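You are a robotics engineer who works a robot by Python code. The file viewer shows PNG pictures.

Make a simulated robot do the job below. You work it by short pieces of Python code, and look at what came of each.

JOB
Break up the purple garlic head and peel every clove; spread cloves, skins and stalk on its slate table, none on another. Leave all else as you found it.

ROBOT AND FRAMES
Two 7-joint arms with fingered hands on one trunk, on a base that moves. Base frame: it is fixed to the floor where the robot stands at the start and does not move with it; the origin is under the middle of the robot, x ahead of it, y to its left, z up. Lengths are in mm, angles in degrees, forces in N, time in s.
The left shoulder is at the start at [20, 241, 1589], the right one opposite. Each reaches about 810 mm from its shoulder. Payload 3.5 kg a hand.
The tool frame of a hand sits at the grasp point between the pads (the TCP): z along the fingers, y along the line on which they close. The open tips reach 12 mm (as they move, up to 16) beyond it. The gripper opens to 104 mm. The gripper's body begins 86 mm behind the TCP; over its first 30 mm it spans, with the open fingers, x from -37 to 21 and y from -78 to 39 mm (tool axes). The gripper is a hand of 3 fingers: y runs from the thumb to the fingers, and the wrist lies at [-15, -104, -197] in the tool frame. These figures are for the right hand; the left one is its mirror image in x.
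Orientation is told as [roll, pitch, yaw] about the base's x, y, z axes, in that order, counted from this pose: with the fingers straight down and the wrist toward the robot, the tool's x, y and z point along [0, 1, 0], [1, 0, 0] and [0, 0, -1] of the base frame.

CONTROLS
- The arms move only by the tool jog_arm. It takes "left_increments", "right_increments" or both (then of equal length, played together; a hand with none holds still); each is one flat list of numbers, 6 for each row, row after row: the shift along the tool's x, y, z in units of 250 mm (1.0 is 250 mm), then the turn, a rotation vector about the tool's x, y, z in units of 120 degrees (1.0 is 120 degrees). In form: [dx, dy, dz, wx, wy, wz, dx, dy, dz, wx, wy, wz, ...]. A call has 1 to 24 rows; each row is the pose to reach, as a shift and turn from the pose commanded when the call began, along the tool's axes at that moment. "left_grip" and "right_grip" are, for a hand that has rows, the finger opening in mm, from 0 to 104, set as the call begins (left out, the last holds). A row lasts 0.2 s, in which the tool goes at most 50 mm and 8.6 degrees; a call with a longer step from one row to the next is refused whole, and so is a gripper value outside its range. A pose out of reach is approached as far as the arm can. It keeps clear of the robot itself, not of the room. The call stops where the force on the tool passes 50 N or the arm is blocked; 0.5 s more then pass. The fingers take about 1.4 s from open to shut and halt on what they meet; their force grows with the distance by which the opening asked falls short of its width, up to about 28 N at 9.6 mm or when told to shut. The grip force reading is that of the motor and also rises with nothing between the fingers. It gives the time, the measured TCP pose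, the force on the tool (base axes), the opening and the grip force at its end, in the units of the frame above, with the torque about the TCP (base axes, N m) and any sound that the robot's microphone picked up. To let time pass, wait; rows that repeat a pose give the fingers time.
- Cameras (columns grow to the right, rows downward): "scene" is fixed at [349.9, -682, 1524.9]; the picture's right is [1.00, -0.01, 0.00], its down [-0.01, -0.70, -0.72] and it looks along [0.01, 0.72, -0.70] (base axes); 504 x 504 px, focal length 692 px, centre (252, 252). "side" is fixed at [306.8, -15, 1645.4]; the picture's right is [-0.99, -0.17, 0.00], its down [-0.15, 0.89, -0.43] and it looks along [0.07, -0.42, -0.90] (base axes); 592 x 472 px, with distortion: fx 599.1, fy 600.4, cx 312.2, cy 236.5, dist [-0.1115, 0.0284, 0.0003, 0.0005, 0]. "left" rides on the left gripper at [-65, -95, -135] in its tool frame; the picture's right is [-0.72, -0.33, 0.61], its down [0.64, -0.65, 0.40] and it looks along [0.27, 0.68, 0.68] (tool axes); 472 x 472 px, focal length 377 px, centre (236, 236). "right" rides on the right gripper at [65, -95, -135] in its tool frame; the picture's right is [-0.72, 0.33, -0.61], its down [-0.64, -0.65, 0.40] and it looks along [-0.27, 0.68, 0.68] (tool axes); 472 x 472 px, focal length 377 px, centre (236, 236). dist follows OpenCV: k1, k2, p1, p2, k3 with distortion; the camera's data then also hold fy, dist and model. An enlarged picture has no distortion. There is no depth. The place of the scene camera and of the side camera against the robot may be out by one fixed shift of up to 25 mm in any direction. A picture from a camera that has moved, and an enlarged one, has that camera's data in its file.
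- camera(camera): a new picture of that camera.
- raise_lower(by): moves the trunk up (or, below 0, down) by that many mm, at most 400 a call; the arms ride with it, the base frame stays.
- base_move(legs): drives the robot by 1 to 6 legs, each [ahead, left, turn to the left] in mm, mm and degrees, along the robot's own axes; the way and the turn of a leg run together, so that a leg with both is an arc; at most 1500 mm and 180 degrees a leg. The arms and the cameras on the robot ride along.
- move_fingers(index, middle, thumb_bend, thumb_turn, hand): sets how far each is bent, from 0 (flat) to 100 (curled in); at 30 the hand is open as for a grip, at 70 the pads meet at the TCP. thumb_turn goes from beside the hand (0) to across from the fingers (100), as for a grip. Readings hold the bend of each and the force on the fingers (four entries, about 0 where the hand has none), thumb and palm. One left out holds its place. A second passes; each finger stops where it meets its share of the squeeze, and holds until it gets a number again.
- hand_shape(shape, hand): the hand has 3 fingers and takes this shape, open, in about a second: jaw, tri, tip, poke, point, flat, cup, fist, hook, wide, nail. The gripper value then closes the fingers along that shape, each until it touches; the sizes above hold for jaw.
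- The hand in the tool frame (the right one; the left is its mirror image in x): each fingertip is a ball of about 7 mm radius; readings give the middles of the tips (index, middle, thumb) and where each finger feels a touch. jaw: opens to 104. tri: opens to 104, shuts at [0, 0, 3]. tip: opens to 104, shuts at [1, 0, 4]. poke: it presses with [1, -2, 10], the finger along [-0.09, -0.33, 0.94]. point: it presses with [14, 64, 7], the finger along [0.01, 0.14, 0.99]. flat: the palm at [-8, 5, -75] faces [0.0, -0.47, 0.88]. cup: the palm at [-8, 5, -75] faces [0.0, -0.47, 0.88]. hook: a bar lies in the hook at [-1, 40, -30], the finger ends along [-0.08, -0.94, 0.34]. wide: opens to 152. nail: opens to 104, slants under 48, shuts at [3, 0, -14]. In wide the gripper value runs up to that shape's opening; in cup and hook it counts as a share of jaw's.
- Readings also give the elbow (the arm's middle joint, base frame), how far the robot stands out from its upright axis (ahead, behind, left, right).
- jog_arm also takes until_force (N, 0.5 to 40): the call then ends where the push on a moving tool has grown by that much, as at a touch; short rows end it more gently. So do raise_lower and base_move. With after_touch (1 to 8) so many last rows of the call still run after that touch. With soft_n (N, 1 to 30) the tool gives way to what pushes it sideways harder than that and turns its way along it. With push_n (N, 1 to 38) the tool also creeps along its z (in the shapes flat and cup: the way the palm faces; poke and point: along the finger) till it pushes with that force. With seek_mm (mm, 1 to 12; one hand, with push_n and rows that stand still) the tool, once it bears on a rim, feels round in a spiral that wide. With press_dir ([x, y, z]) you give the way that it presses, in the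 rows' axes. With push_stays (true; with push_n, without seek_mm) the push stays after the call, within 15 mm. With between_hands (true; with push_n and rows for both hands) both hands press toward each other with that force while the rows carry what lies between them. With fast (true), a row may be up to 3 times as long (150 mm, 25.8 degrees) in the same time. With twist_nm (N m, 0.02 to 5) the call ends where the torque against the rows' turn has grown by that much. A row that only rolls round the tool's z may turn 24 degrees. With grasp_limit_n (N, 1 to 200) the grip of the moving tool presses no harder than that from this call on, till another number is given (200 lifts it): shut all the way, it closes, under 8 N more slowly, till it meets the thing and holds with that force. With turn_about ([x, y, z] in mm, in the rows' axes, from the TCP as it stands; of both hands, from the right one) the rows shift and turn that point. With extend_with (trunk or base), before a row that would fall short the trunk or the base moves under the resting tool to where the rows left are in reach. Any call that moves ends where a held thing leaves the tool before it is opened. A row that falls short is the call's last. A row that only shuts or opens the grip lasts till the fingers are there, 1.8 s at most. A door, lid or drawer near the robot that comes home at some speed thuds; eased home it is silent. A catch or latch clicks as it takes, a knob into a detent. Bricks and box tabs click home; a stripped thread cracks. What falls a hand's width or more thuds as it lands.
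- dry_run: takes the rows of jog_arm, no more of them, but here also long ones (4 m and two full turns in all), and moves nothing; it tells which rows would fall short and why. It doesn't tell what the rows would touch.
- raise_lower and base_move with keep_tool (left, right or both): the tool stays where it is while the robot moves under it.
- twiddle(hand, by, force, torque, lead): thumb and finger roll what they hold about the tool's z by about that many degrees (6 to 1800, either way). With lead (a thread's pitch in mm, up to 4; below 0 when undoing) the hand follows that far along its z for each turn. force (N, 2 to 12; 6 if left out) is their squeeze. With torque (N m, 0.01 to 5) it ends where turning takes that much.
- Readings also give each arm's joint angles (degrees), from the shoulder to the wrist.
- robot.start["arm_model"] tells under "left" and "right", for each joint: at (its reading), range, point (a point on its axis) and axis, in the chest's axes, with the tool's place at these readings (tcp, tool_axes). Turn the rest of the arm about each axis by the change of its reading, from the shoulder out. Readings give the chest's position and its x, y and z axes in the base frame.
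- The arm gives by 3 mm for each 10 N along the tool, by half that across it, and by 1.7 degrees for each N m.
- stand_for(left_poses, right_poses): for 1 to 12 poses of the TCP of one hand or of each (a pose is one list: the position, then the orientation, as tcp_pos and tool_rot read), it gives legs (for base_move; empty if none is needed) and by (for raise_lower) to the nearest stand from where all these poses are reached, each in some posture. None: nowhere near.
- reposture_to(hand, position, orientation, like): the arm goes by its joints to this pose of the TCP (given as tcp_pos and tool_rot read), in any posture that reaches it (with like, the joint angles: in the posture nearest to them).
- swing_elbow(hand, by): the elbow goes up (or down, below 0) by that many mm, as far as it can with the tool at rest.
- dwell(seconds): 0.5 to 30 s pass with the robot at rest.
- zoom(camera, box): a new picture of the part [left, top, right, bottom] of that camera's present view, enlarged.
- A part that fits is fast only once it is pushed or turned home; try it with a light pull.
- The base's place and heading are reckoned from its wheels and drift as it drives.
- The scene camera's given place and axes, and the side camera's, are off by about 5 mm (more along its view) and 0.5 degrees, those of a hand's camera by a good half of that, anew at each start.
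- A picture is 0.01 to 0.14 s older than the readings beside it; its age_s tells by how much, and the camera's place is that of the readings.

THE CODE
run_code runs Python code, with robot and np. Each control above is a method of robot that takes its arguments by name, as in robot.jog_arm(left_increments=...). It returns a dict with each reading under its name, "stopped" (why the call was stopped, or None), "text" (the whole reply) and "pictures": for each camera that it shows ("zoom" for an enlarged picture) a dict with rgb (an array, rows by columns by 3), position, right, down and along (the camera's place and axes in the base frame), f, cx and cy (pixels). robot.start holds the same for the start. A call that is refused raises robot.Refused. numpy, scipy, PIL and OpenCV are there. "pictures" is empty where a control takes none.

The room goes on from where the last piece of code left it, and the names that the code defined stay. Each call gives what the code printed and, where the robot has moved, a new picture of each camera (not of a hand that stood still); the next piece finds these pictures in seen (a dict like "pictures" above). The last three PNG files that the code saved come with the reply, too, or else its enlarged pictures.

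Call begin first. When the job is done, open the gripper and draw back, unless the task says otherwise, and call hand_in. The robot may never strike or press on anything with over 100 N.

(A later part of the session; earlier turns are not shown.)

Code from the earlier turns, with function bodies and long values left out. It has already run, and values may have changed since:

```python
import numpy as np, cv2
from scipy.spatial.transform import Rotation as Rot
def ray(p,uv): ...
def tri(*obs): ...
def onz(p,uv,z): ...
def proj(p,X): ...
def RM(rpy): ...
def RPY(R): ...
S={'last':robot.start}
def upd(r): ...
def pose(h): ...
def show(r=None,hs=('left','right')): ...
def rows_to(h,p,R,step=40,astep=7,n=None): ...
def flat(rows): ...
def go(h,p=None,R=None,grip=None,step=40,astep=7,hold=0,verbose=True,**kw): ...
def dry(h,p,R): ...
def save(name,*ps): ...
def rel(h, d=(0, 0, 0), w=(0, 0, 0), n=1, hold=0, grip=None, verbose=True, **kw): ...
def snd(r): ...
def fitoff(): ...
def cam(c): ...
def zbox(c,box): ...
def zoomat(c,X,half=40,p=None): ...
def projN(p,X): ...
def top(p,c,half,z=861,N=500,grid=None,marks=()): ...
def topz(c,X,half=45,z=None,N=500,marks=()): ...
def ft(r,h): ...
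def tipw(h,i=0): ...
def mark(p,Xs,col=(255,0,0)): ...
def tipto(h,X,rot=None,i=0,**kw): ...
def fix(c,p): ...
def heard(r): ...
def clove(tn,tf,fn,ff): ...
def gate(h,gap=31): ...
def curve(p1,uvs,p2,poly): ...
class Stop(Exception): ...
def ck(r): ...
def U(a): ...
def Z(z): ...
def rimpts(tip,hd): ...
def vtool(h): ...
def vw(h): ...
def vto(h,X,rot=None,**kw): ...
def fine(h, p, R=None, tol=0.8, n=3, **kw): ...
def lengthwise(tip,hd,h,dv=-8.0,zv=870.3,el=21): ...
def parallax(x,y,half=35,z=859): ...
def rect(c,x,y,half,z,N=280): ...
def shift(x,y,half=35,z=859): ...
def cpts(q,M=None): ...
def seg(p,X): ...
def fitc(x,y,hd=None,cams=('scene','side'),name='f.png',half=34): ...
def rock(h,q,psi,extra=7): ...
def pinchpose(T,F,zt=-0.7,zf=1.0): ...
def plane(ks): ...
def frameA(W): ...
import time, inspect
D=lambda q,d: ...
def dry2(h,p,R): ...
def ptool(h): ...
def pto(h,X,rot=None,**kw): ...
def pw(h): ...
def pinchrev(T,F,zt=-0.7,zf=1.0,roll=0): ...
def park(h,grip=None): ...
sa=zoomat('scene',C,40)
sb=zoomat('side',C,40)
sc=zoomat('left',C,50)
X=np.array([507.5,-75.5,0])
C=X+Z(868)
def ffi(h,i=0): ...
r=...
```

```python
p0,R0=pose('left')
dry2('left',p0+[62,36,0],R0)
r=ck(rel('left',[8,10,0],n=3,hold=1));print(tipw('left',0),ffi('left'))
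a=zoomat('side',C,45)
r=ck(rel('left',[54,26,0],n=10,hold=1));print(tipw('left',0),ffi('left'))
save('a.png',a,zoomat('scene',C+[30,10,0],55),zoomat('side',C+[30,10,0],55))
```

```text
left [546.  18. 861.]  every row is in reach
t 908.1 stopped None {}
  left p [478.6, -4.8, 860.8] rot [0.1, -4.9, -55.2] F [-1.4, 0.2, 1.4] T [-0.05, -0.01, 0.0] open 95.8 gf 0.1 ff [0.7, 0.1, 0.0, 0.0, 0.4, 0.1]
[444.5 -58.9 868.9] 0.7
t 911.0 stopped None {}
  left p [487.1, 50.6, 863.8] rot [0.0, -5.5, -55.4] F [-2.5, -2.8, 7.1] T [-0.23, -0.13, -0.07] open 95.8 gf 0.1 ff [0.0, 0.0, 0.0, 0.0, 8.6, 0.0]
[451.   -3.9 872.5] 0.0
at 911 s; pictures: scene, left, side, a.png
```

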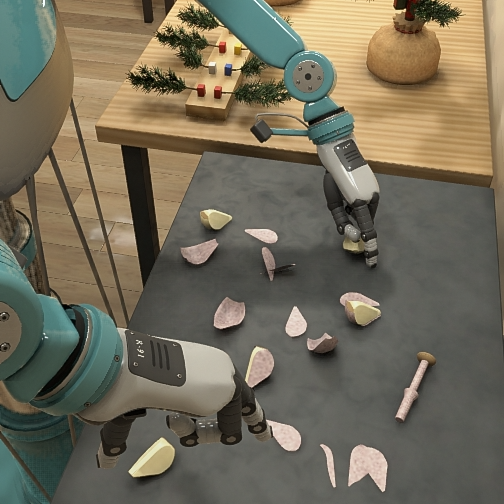

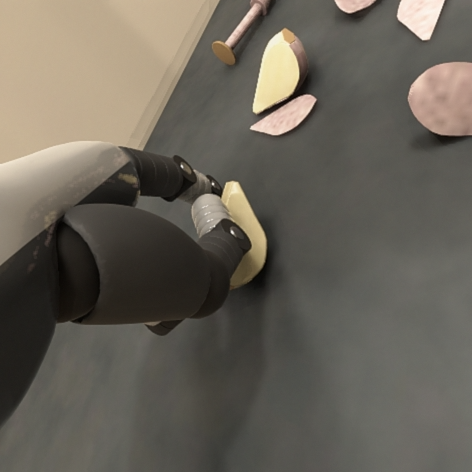

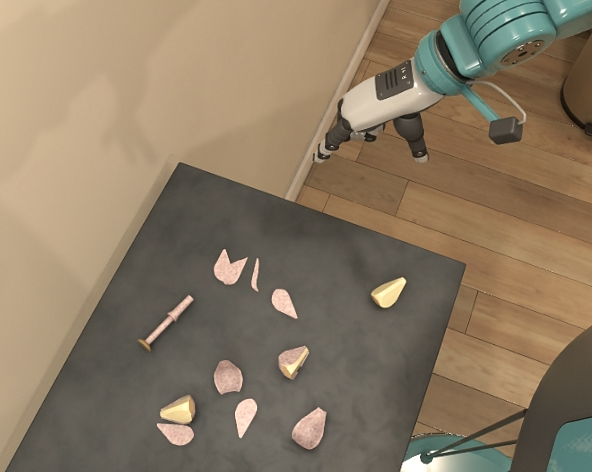

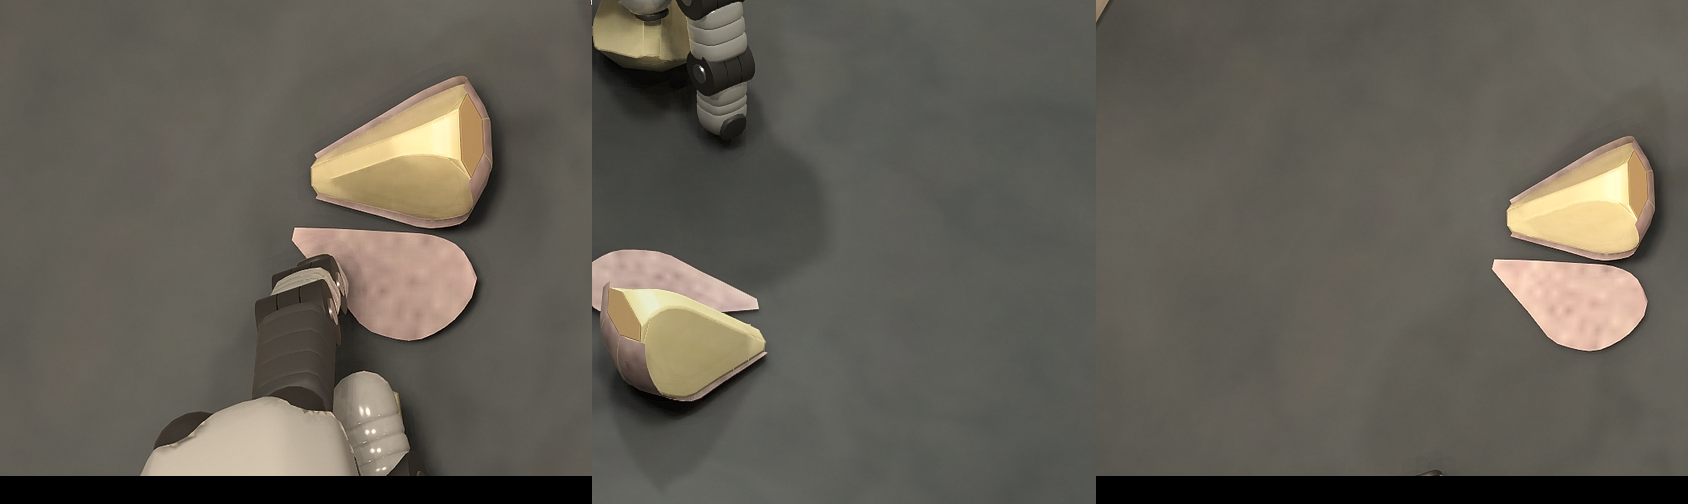

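```python
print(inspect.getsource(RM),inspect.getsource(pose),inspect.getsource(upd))
R0=np.array([[0,1,0],[1,0,0],[0,0,-1.]])
print(RM([0,0,0]),RM([0,0,90]))
print(tipw('left',0))
r=rel('left',[0,0,50],n=8);
C5=np.array([483,25,872.])
ck(go('left',[420,80,1000],verbose=False))
save('a.png',zoomat('scene',C5,45),zoomat('left',C5,90),zoomat('side',C,45))
```

```text
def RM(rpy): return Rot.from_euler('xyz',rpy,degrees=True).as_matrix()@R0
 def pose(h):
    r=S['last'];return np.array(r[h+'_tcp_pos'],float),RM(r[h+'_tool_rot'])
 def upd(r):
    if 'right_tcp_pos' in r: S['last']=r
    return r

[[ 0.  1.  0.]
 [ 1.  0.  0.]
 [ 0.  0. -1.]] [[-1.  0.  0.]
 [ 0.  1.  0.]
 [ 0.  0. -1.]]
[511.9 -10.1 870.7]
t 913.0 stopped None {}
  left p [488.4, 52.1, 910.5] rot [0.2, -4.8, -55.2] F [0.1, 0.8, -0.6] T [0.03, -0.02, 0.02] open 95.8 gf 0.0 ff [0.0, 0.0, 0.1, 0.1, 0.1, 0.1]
at 914 s; pictures: scene, left, side, a.png
```

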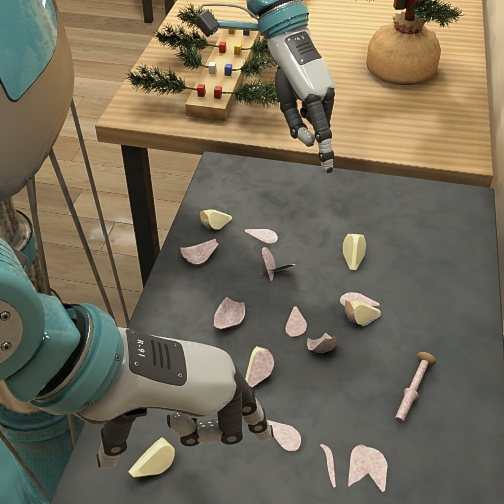

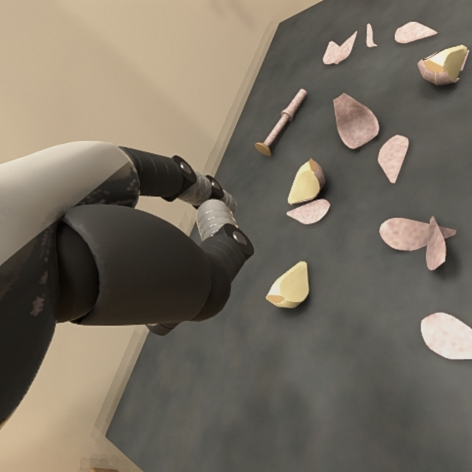

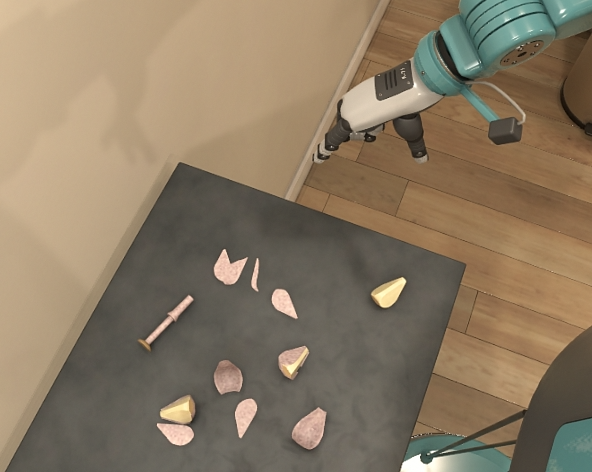

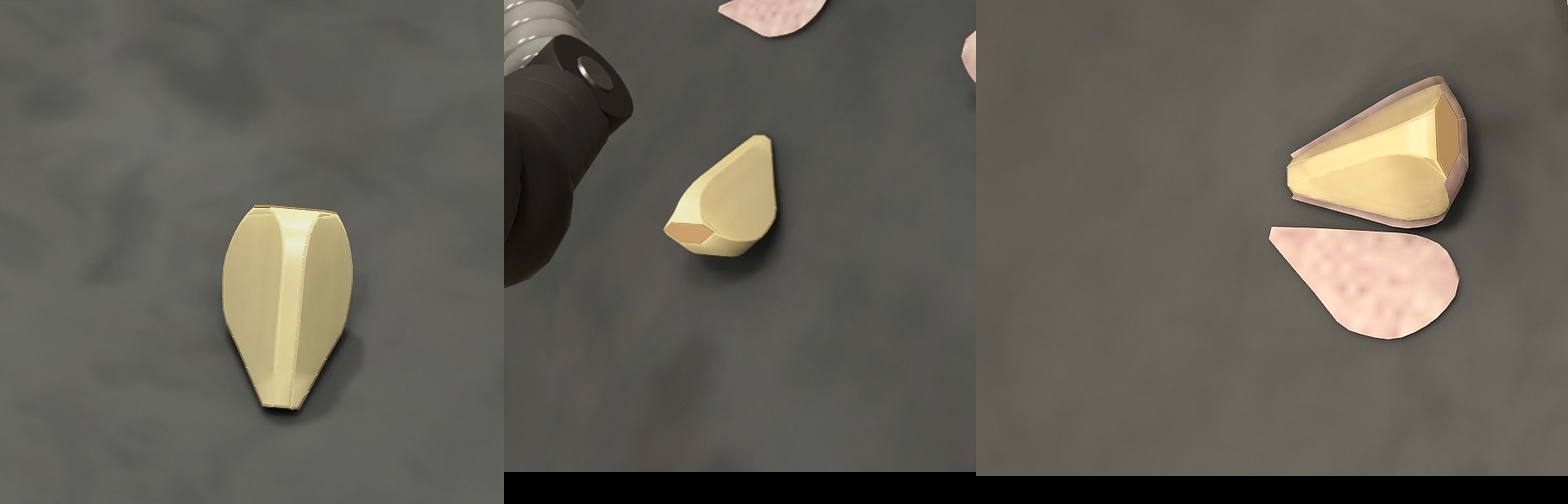

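```python
def RM(rpy,_R=np.array([[0,1,0],[1,0,0],[0,0,-1.]])): return Rot.from_euler('xyz',rpy,degrees=True).as_matrix()@_R
def padon(h,X,rot,z0=872,f=1.0,zmin=862.5):
    X=np.array([X[0],X[1],0.])
    ck(tipto(h,X+Z(925),rot,verbose=False))
    ck(tipto(h,X+Z(z0+6),step=10,hold=1,until_force=2.5,verbose=False))
    ck(tipto(h,X+Z(z0),step=3,hold=1,until_force=2.5,verbose=False))
    for k in range(12):
        r=rel(h,[0,0,-1.0],hold=1,verbose=False)
        if ffi(h)>f or tipw(h,0)[2]<zmin:break
    print('pad',tipw(h,0),r[h+'_finger forces'],r.get(h+'_touch'),heard(r))
save('b.png',topz('side',[500,-70,861],45))
padon('left',[493,-66],[0,-14,-45],z0=869,f=1.2)
print(tipw('left',2))
r=ck(rel('left',[10,3,0],n=4,hold=1,until_force=4));print(tipw('left',0),ffi('left'),r.get('left_touch'))
save('a.png',topz('side',[500,-70,861],45),zoomat('scene',C,45))
```

```text
pad [491.2 -66.7 866. ] [1.7, 0.0, 0.1, 0.1, 0.0, 0.1] [[-13.8, 61.0, 4.7], None, None] None
[463.6 -42.9 884.7]
t 921.9 stopped None {}
  left p [467.4, -9.8, 851.0] rot [-0.3, -14.4, -44.9] F [-1.3, 0.5, 2.9] T [-0.14, -0.1, -0.12] open 95.9 gf 0.0 ff [3.2, 0.0, 0.0, 0.1, 0.1, 0.0]
[500.3 -62.2 867. ] 3.2 [[-13.3, 60.2, 4.5], None, None]
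at 922 s; pictures: scene, left, side, b.png, a.png
```

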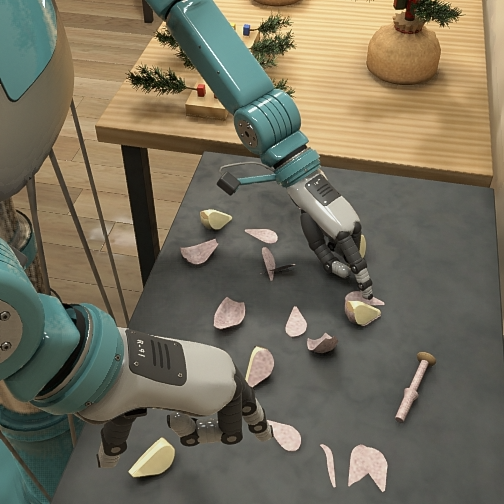

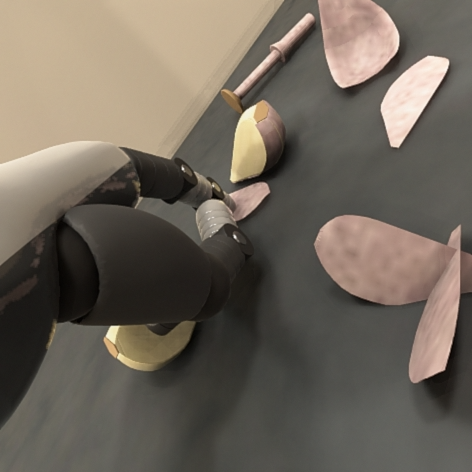

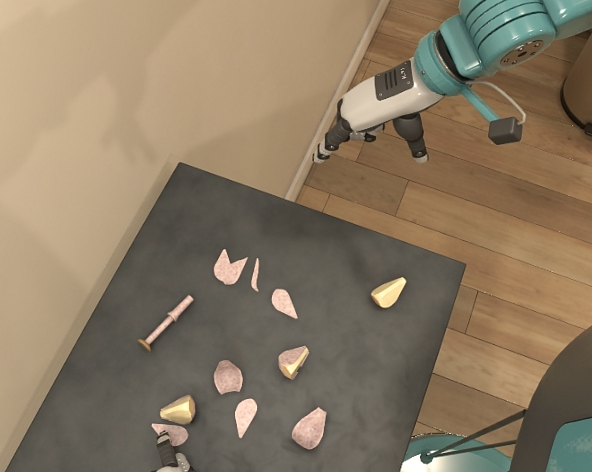

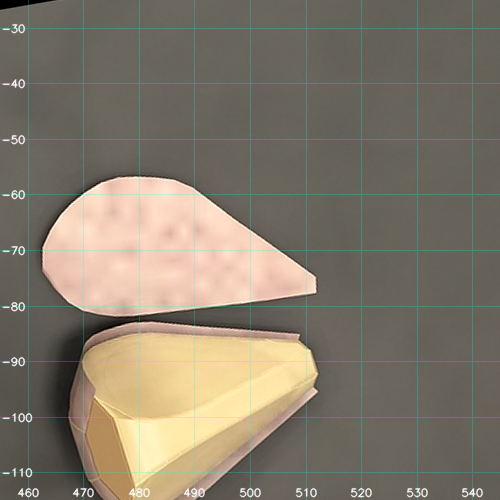

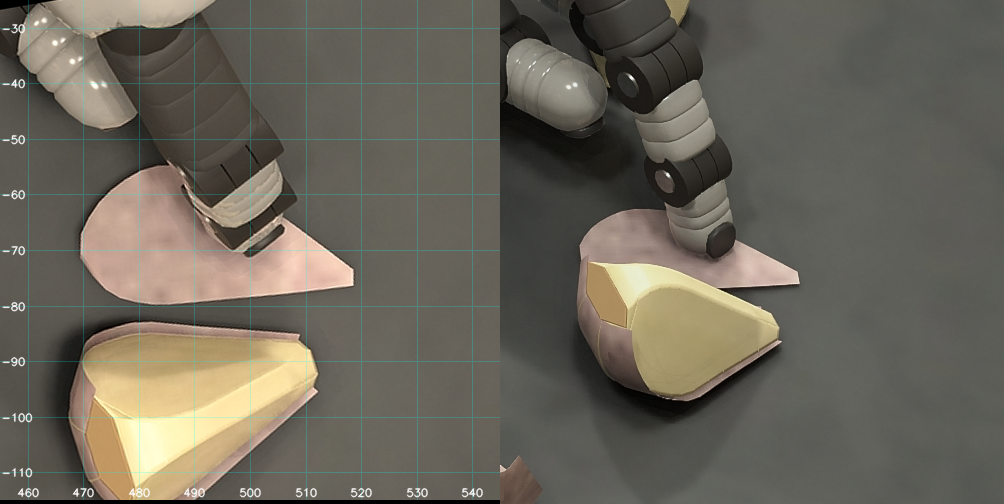

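```python
r=ck(rel('left',[66,8,0.5],n=14,hold=1,until_force=4));print(tipw('left',0),S['last']['left_finger forces'])
ck(rel('left',[0,0,40],n=6,verbose=False))
park('left')
save('a.png',topz('side',[520,-70,861],80),topz('scene',[520,-50,861],100))
q,T,F=fitc(492,-98,15)
```

```text
t 924.4 stopped None {}
  left p [511.5, -4.6, 851.1] rot [0.0, -14.1, -44.9] F [0.7, 0.8, 0.6] T [-0.03, -0.03, 0.0] open 95.9 gf 0.1 ff [0.5, 0.0, 0.0, 0.0, 0.1, 0.0]
['left hand out of reach, approached as far as the arm can: row 10 (row 10: the arm is stretched; short by 4.0 mm and 0.0 degrees)']
Traceback (most recent call last):
  File "code226", line 1, in <module>
    r=ck(rel('left',[66,8,0.5],n=14,hold=1,until_force=4));print(tipw('left',0),S['last']['left_finger forces'])
  File "code121", line 5, in ck
    print([l for l in r['text'].split('\n') if 'reach' in l]); raise Stop('reach')
                                                               ^^^^^^^^^^^^^^^^^^^
Stop: reach
at 924 s; pictures: scene, left, side
```

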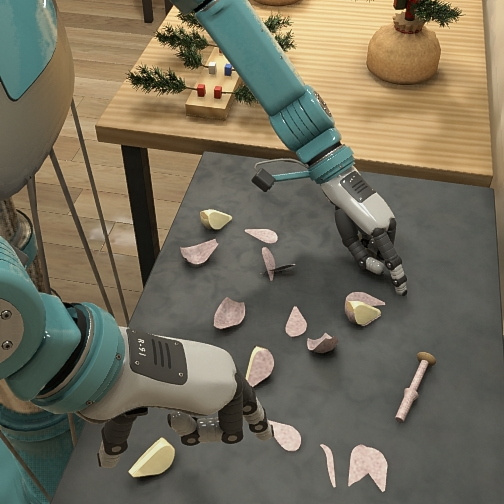

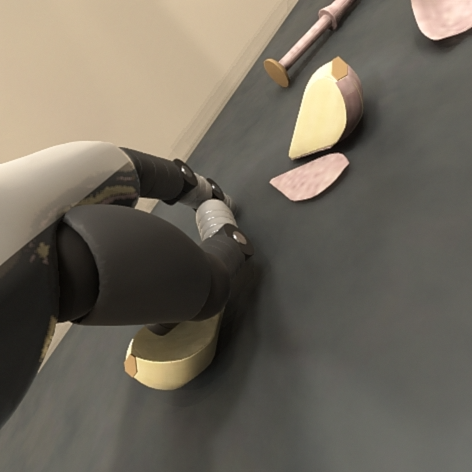

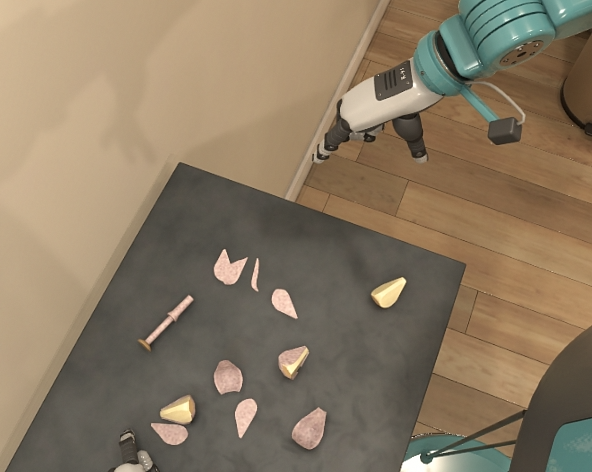

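```python
ck(rel('left',[-10,5,45],n=6,verbose=False))
park('left')
q,T,F=fitc(492,-98,15,cams=('side',))
q1=q.copy()
for psi in(95,100,105):dry2('right',D(q,35)+Z(882),[0,0,psi])
save('a.png',topz('side',[500,-90,861],60),topz('scene',[500,-50,861],100))
```

```text
pivot 482.2 -99.0 hd 18.6 pitch 1.1 dz 0.3 rms 0.36 tip [509.6 -89.7 863.9] foot [ 468.  -103.7  885.5]
right [ 477. -101.  882.] [ 0.  0. 95.] right hand would fall short: row 6 (row 6: the arm is stretched; short by 8.0 mm and 2.0 degrees; the last pose is in reach with the trunk moved by -100.0 mm; with extend
right [ 477. -101.  882.] [  0.   0. 100.] right hand would fall short: row 6 (row 6: the arm is stretched; short by 15.0 mm and 3.0 degrees; the last pose is in reach with the trunk moved by -100.0 mm; with exten
right [ 477. -101.  882.] [  0.   0. 105.] right hand would fall short: row 6 (row 6: the arm is stretched; short by 22.0 mm and 5.0 degrees; the last pose is in reach with the trunk moved by -150.0 mm; with exten
at 928 s; pictures: scene, left, side, f.png, a.png
```

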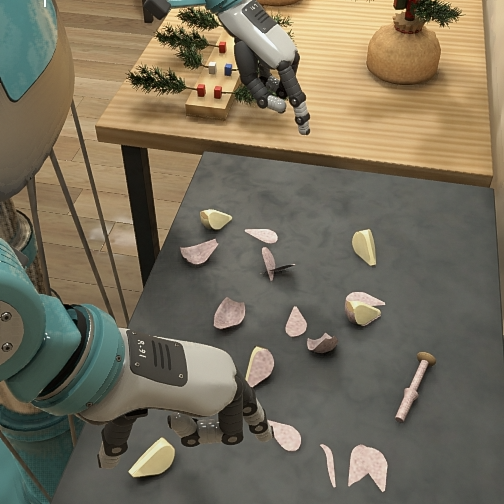

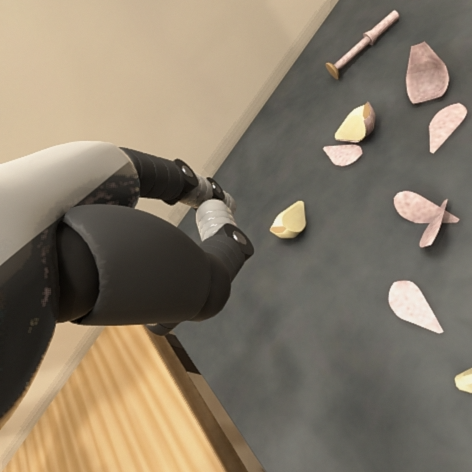

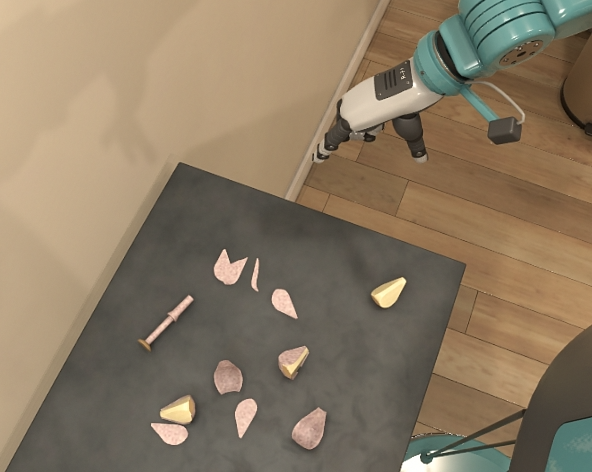

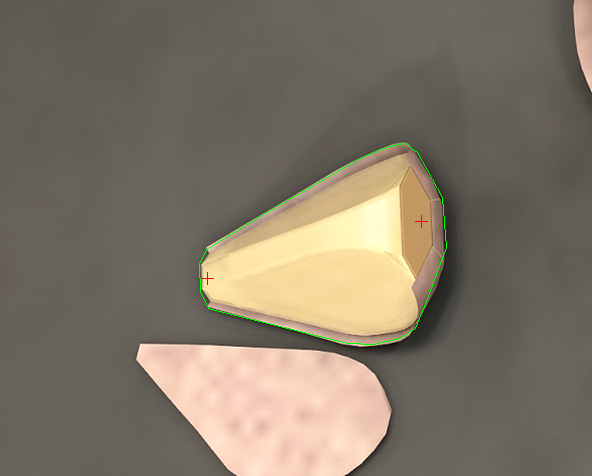

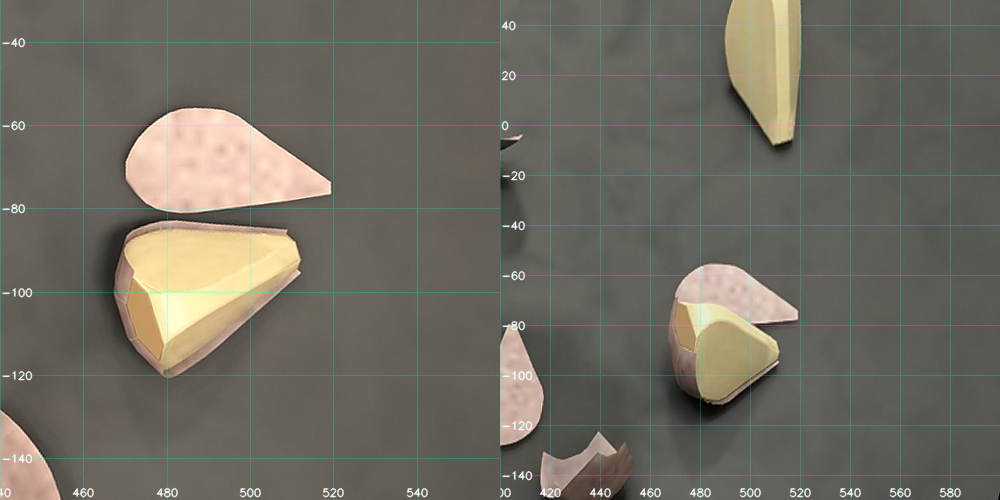

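```python
upd(robot.hand_shape(shape='tip',hand='left'))
rel('left',hold=6,grip=12,grasp_limit_n=200,verbose=False)
def rock2(h,q,rot,extra=7):
    ck(pto(h,D(q,32)+Z(932),rot,verbose=False))
    ck(pto(h,D(q,33)+Z(891),rot,step=8,hold=1,until_force=3,verbose=False))
    e=D(q,33)+Z(891)-pw(h);print('err',e)
    if np.linalg.norm(e)>1:ck(rel(h,e,hold=1,until_force=3,verbose=False))
    r=pto(h,D(q,37)+Z(882),rot,step=1,until_force=3);ft(r,h)
    a=zoomat(h,D(q,30)+Z(880),90)
    r=pto(h,D(q,37+extra)+Z(880.5),rot,step=1,hold=1,until_force=3);ft(r,h);print(pw(h))
    save('a.png',a,zoomat(h,D(q,35)+Z(880),90),zoomat('scene',D(q,35)+Z(880),36))
    return r
rotL=[26,0,q1[2]-90]
r=rock2('left',q1,rotL)
```

```text
err [-1.  -1.7 -0.6]
t 939.5 stopped stopped in row 11 (left hand): the force on the tool changed by as much as was asked; the commanded pose now lies on the row's line, as far along as the tool got {}
  left p [473.5, -102.9, 884.8] rot [25.7, 0.0, -71.4] F [-0.2, -0.2, 1.1] T [0.04, 0.01, 0.01] open 12.8 gf 0.0 ff [0.9, 0.0, 0.0, 0.0, 1.4, 0.0]
   tips [[0.5, 14.5, 3.4], [8.7, -3.1, -46.7], [0.4, -13.7, 2.2]] touch [[-2.0, 8.6, 6.7], None, [-1.9, -8.7, 6.1]]
t 941.9 stopped stopped in row 9 (left hand): the force on the tool changed by as much as was asked; the commanded pose now lies on the row's line, as far along as the tool got {'heard': 'pop'}
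  left p [468.5, -104.3, 884.2] rot [26.3, -0.2, -71.4] F [0.6, 0.2, 2.6] T [0.01, 0.01, 0.01] open 14.2 gf 4.6 ff [3.7, 0.0, 0.0, 0.1, 3.5, 0.1]
   tips [[-1.7, 12.7, 3.6], [9.0, -3.1, -54.3], [1.2, -13.1, 2.8]] touch [[-0.5, 8.7, 6.3], None, [-1.4, -8.2, 5.4]]
[ 469.6 -103.7  881.2]
at 942 s; pictures: scene, left, side, a.png
```

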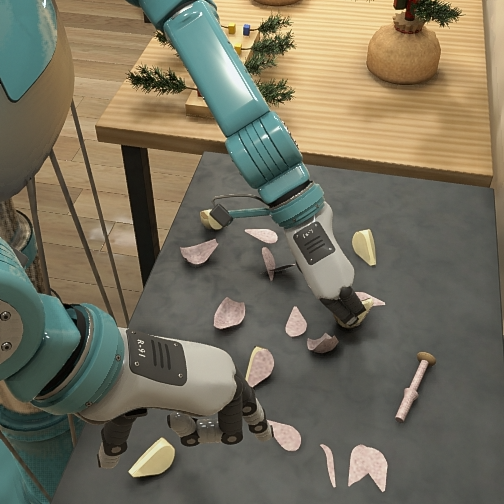

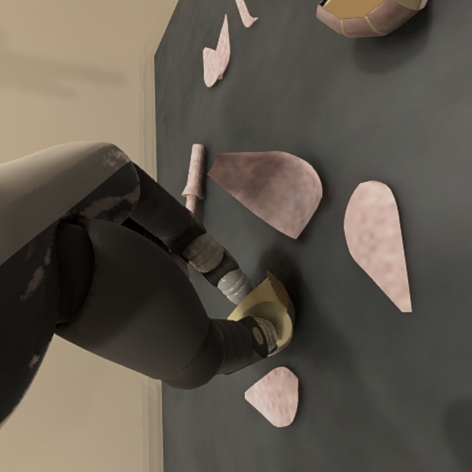

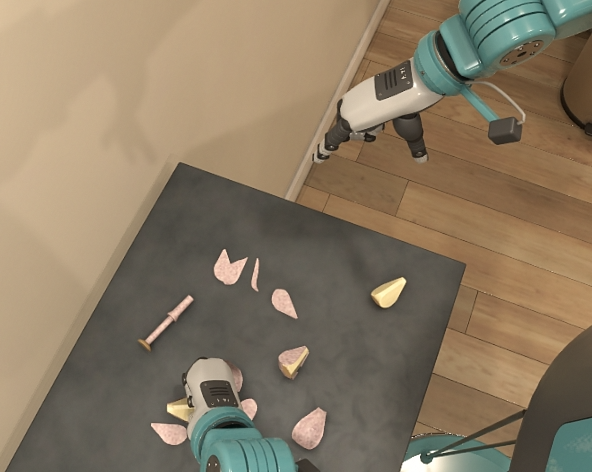

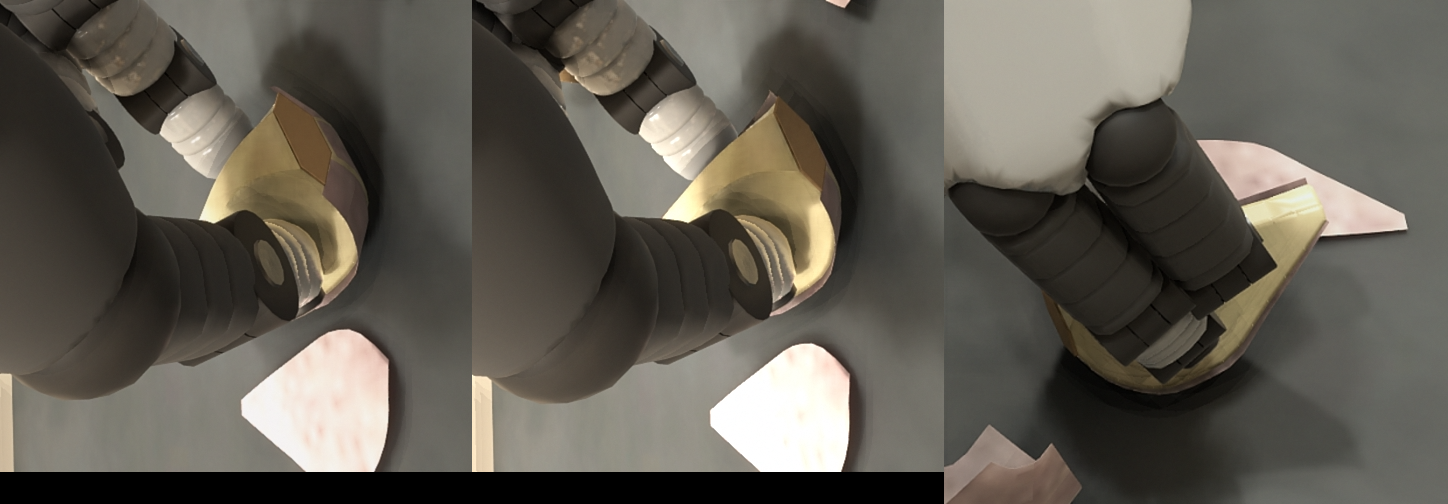

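```python
r=rel('left',[0,0,10],n=10,grip=14);
ck(rel('left',[-8,0,40],n=5,verbose=False))
park('left')
q,T,F=fitc(482,-99,18,cams=('side',))
sa=zoomat('scene',[482,-99,873],36);sb=zoomat('side',[482,-99,873],36)
save('a.png',mark(sa,[T,F]),mark(sb,[T,F]))
```

```text
t 944.2 stopped None {}
  left p [468.0, -103.6, 892.7] rot [26.3, -0.2, -71.4] F [-1.1, 0.4, -0.5] T [-0.03, -0.03, -0.02] open 15.6 gf 0.1 ff [0.0, 0.1, 0.0, 0.0, 0.1, 0.0]
pivot 483.5 -98.9 hd 15.7 pitch 35.0 dz 1.4 rms 0.48 tip [504.2 -93.1 881.9] foot [ 457.4 -106.2  875.3]
at 947 s; pictures: scene, left, side, f.png, a.png
```

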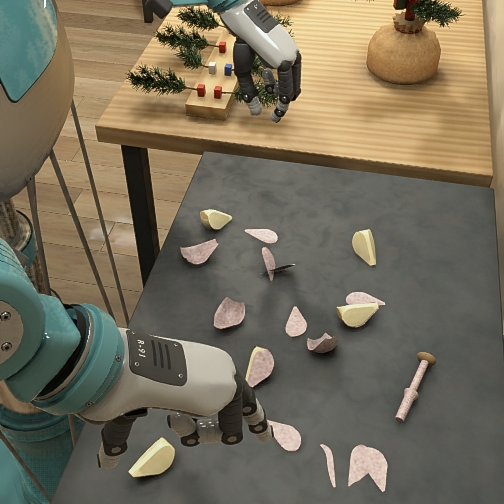

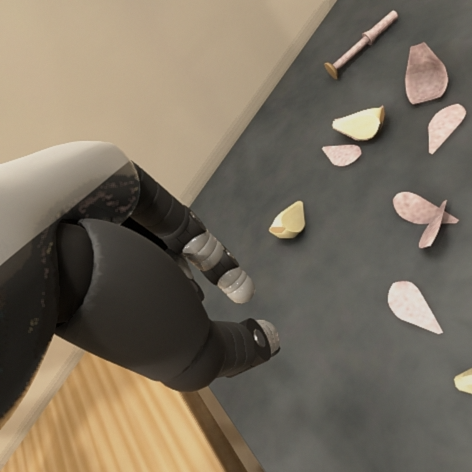

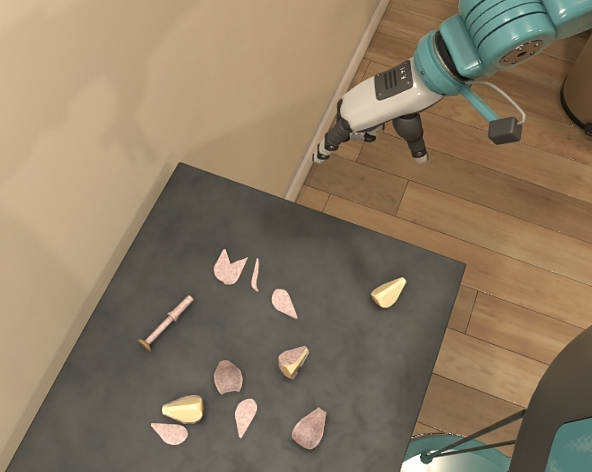

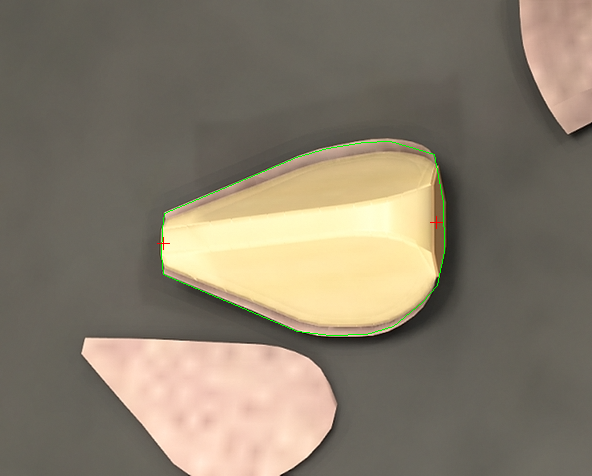

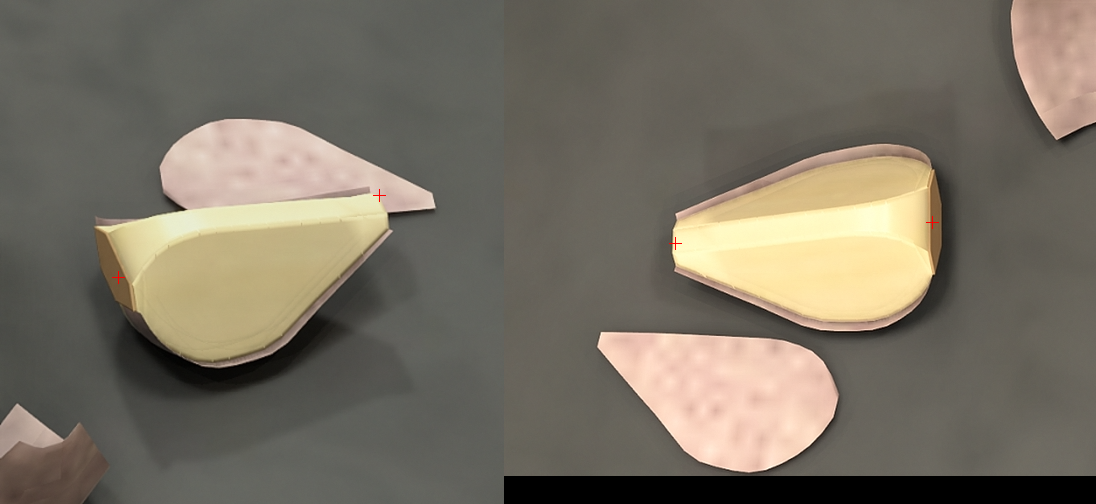

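```python
Tt=tri((sa,(383,210)),(sb,(170,243)));Ft=tri((sa,(114,268)),(sb,(432,222)));print(Tt,Ft)
T=Tt[0];F=Ft[0]
G,R,th,ix=pinchrev(T,F,zt=-0.3,zf=0.7);print(G,th,ix)
ck(go('right',[400,-250,1020],R,grip=63,verbose=False))
ck(go('right',G+Z(60),R,verbose=False))
ck(go('right',G+Z(18),R,step=8,hold=1,until_force=3,verbose=False));fine('right',G+Z(18))
ck(go('right',G,R,step=3,hold=1,until_force=2));r=fine('right',G,tol=0.6);ft(r,'right');print(tipw('right',0),tipw('right',2))
C=(T+F)/2
save('a.png',zoomat('right',C,100),zoomat('scene',C,42),zoomat('left',C,55))
```

```text
(array([505.3, -93.5, 878.3]), array([0.1, 0.1])) (array([ 456.4, -106.1,  877.7]), array([0.1, 0.1]))
[ 480.  -100.   881.8] [ 448.6 -108.1  878.4] [511.6 -91.9 878.1]
t 953.5 stopped None {}
  right p [480.4, -99.4, 899.8] rot [-0.2, -0.7, 14.6] F [-0.2, -0.1, 0.0] T [0.0, 0.0, 0.0] open 65.3 gf 0.1 ff [0.0, 0.0, 0.1, 0.1, 0.0, 0.0]
t 955.3 stopped None {}
  right p [479.9, -100.6, 880.7] rot [0.3, -0.8, 14.5] F [-0.3, 0.1, 0.2] T [0.01, 0.02, 0.02] open 65.3 gf 0.1 ff [0.0, 0.0, 0.0, 0.0, 0.0, 0.0]
t 956.8 stopped None {}
  right p [480.0, -98.1, 882.3] rot [0.3, -0.9, 14.5] F [0.0, 0.0, -0.3] T [-0.01, -0.02, 0.04] open 65.3 gf 0.0 ff [0.0, 0.0, 0.0, 0.1, 0.0, 0.1]
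   tips [[-0.3, 38.2, 3.9], [-8.7, -3.6, -46.7], [0.1, -38.9, 3.0]] touch None
[517.1 -88.8 879. ] [ 442.4 -107.7  878.7]
at 957 s; pictures: scene, right, side, a.png
```

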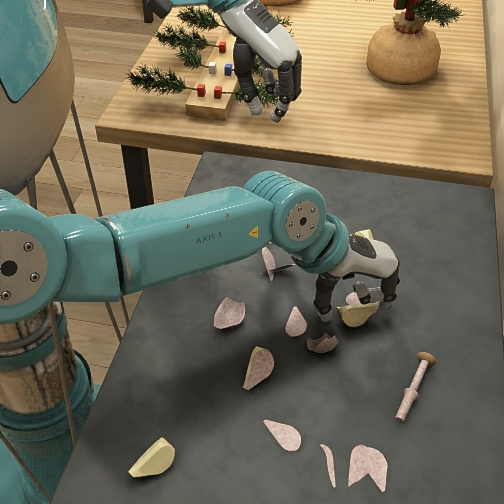

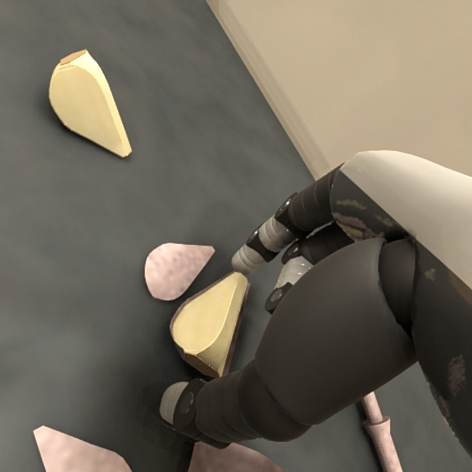

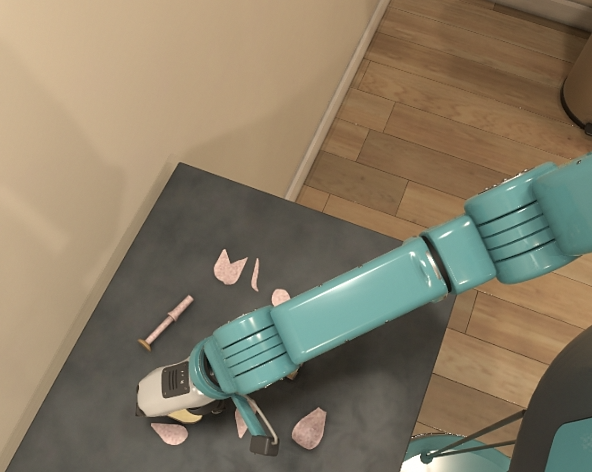

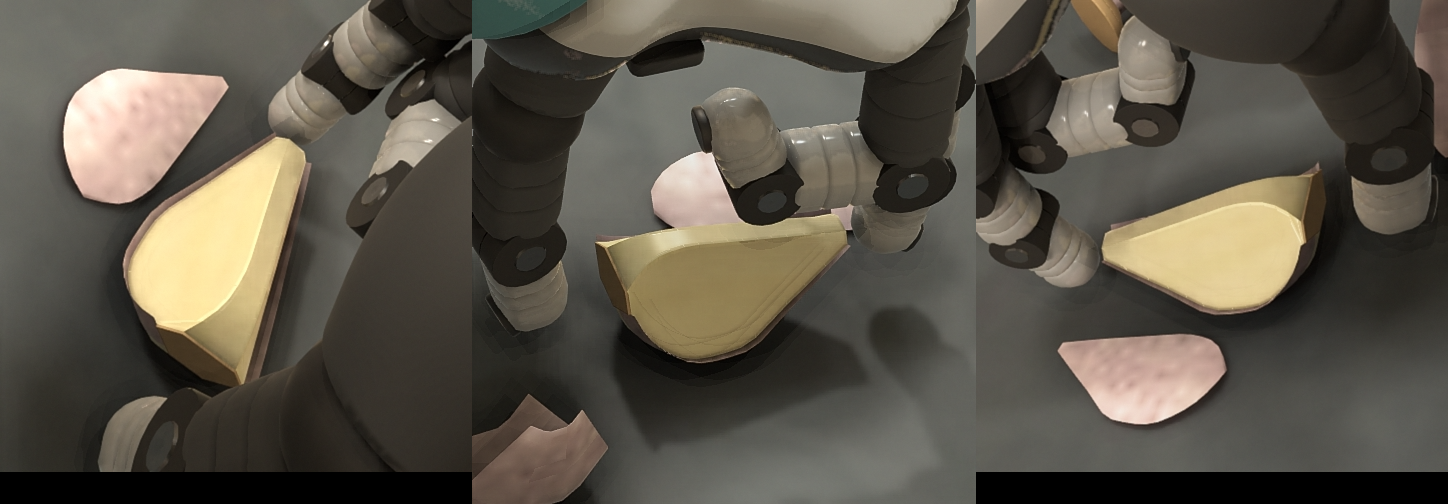

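```python
r=rel('right',[1.5,-1.0,-0.8],hold=2);print(tipw('right',0),tipw('right',2))
r=rel('right',hold=5,grip=38,grasp_limit_n=4);ft(r,'right')
save('a.png',zoomat('right',C,100),zoomat('scene',C,42),zoomat('left',C,55))
```

```text
t 957.5 stopped None {}
  right p [480.4, -100.6, 880.7] rot [0.3, -0.9, 14.4] F [0.7, -0.1, -0.1] T [-0.01, -0.02, -0.02] open 65.3 gf 0.1 ff [0.0, 0.0, 0.0, 0.0, 0.0, 0.0]
[517.5 -91.4 877.4] [ 442.7 -110.1  877.1]
t 959.6 stopped None {}
  right p [480.3, -100.7, 880.6] rot [0.3, -0.8, 14.5] F [0.3, 0.8, 0.1] T [0.02, 0.0, 0.02] open 31.6 gf 0.8 ff [0.5, 0.0, 0.0, 0.1, 0.7, 0.0]
   tips [[0.7, 22.0, 3.7], [-8.3, -4.1, -51.0], [-0.3, -24.2, 2.3]] touch [[0.1, 17.1, 1.4], None, [0.1, -17.2, 2.8]]
at 960 s; pictures: scene, right, side, a.png
```

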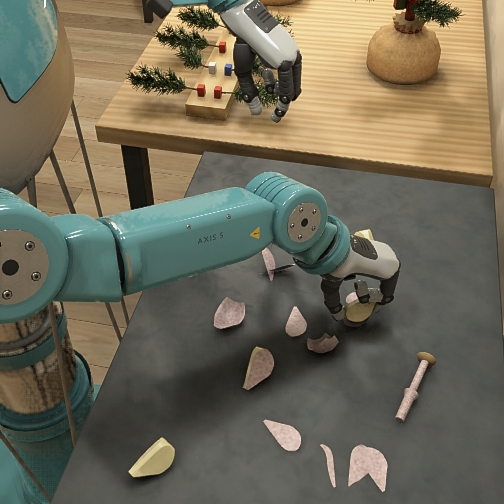

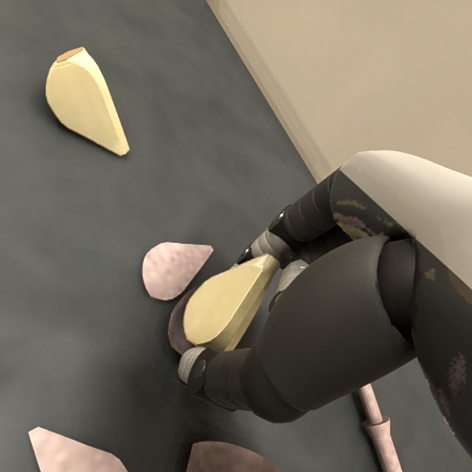

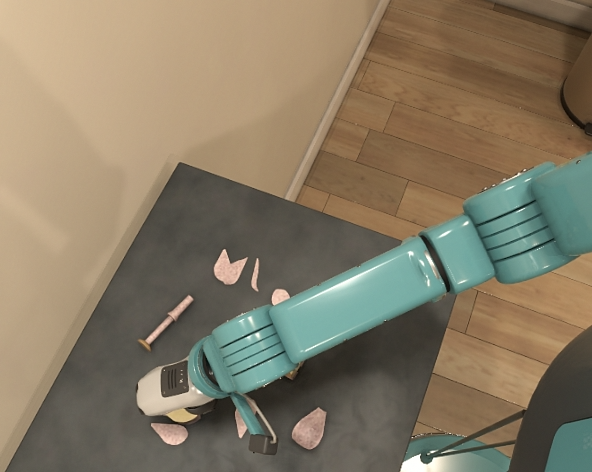

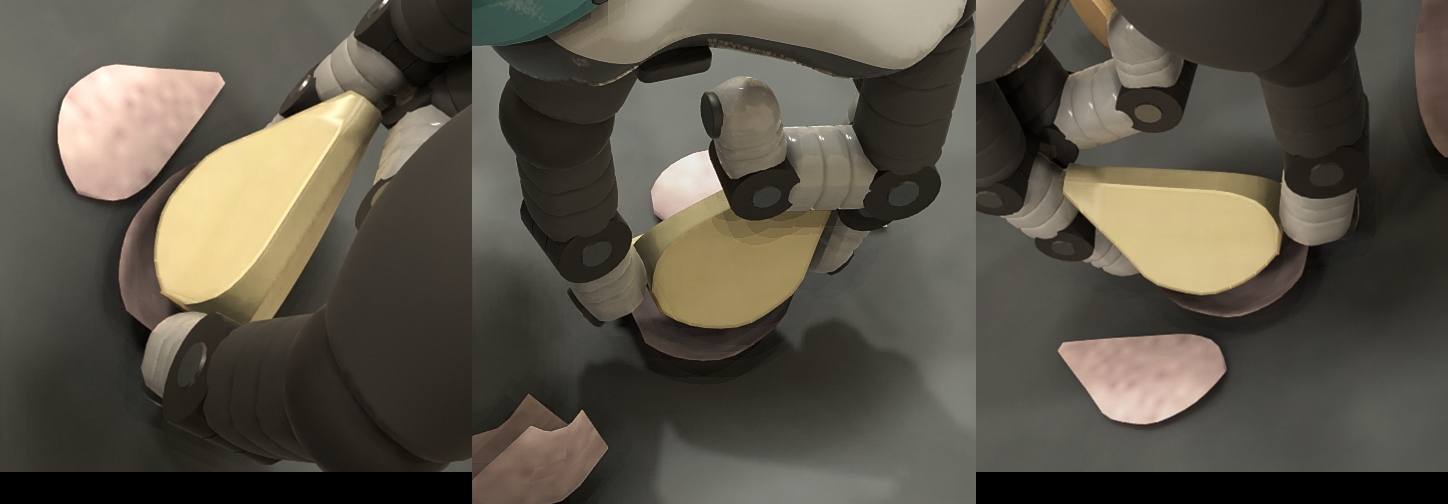

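```python
r=rel('right',[0,0,14],n=10,hold=1);ft(r,'right')
save('a.png',zoomat('right',C+Z(14),110),zoomat('scene',C+Z(8),42),zoomat('left',C+Z(8),55))
```

```text
t 962.0 stopped None {}
  right p [481.5, -100.1, 895.0] rot [0.3, -0.8, 14.5] F [0.1, -0.3, 0.3] T [-0.04, -0.02, -0.02] open 31.3 gf 0.3 ff [0.4, 0.0, 0.0, 0.0, 0.7, 0.1]
   tips [[0.7, 22.0, 3.7], [-9.2, -3.6, -48.9], [-0.3, -24.2, 2.3]] touch [[-0.2, 17.2, 1.6], None, [0.4, -17.5, 2.4]]
at 962 s; pictures: scene, right, side, a.png
```

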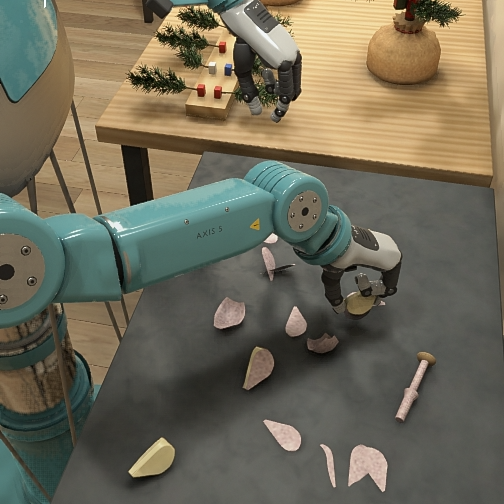

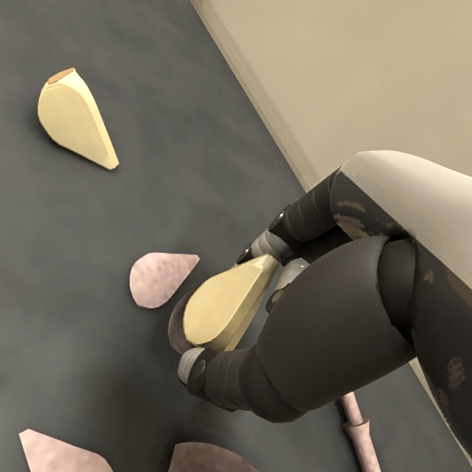

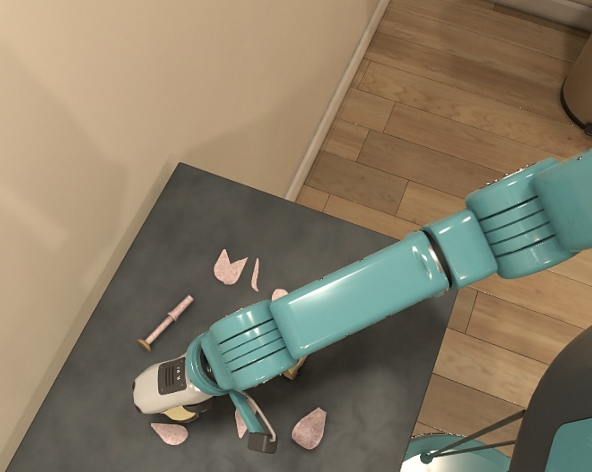

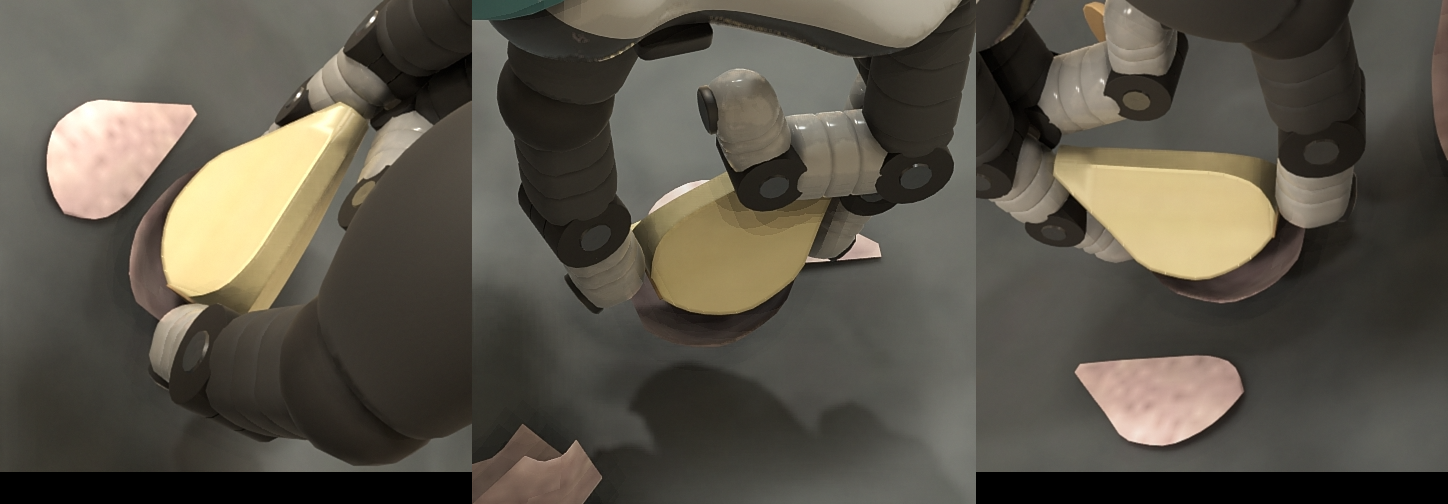

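```python
r=ck(rel('right',[36,-18,0],n=12,hold=1));ft(r,'right')
p_,R_=pose('right')
r=go('right',[p_[0],p_[1],880.3],step=1.5,hold=1,until_force=1.5);ft(r,'right')
C=np.array([p_[0],p_[1],877.])
a=zoomat('scene',C,42)
for g in(42,46,50,54,58,63):
    r=rel('right',hold=2,grip=g,verbose=False);print(g,r['right_opening'],r['right_finger forces'],heard(r))
save('a.png',a,zoomat('right',C,100),zoomat('scene',C,42))
```

```text
t 964.8 stopped None {}
  right p [518.4, -118.1, 895.1] rot [0.4, -1.0, 14.4] F [0.5, -0.4, 0.1] T [-0.02, 0.04, 0.01] open 31.3 gf 1.1 ff [0.4, 0.0, 0.0, 0.1, 0.7, 0.0]
   tips [[0.7, 22.0, 3.7], [-9.2, -3.6, -48.9], [-0.3, -24.2, 2.3]] touch [[0.0, 16.4, 1.0], None, [0.3, -16.2, 1.6]]
t 967.7 stopped stopped in row 11 (right hand): the held thing left the tool; the commanded pose is now the measured one {}
  right p [517.7, -118.7, 880.1] rot [0.3, -0.9, 14.6] F [-0.9, -0.2, -0.6] T [0.0, 0.01, 0.03] open 37.5 gf 0.1 ff [0.1, 0.0, 0.0, 0.1, 0.0, 0.0]
   tips [[0.4, 25.3, 3.9], [-8.5, -4.8, -46.6], [0.5, -26.2, 3.7]] touch None
42 41.5 [0.0, 0.0, 0.1, 0.0, 0.1, 0.0] None
46 44.8 [0.0, 0.0, 0.0, 0.0, 0.1, 0.1] None
50 48.6 [0.1, 0.0, 0.0, 0.0, 0.0, 0.0] None
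54 52.3 [0.1, 0.1, 0.2, 0.1, 0.0, 0.0] None
58 57.7 [0.0, 0.0, 0.1, 0.0, 0.0, 0.1] None
63 62.2 [0.0, 0.1, 0.0, 0.0, 0.0, 0.0] None
at 974 s; pictures: scene, right, side, a.png
```

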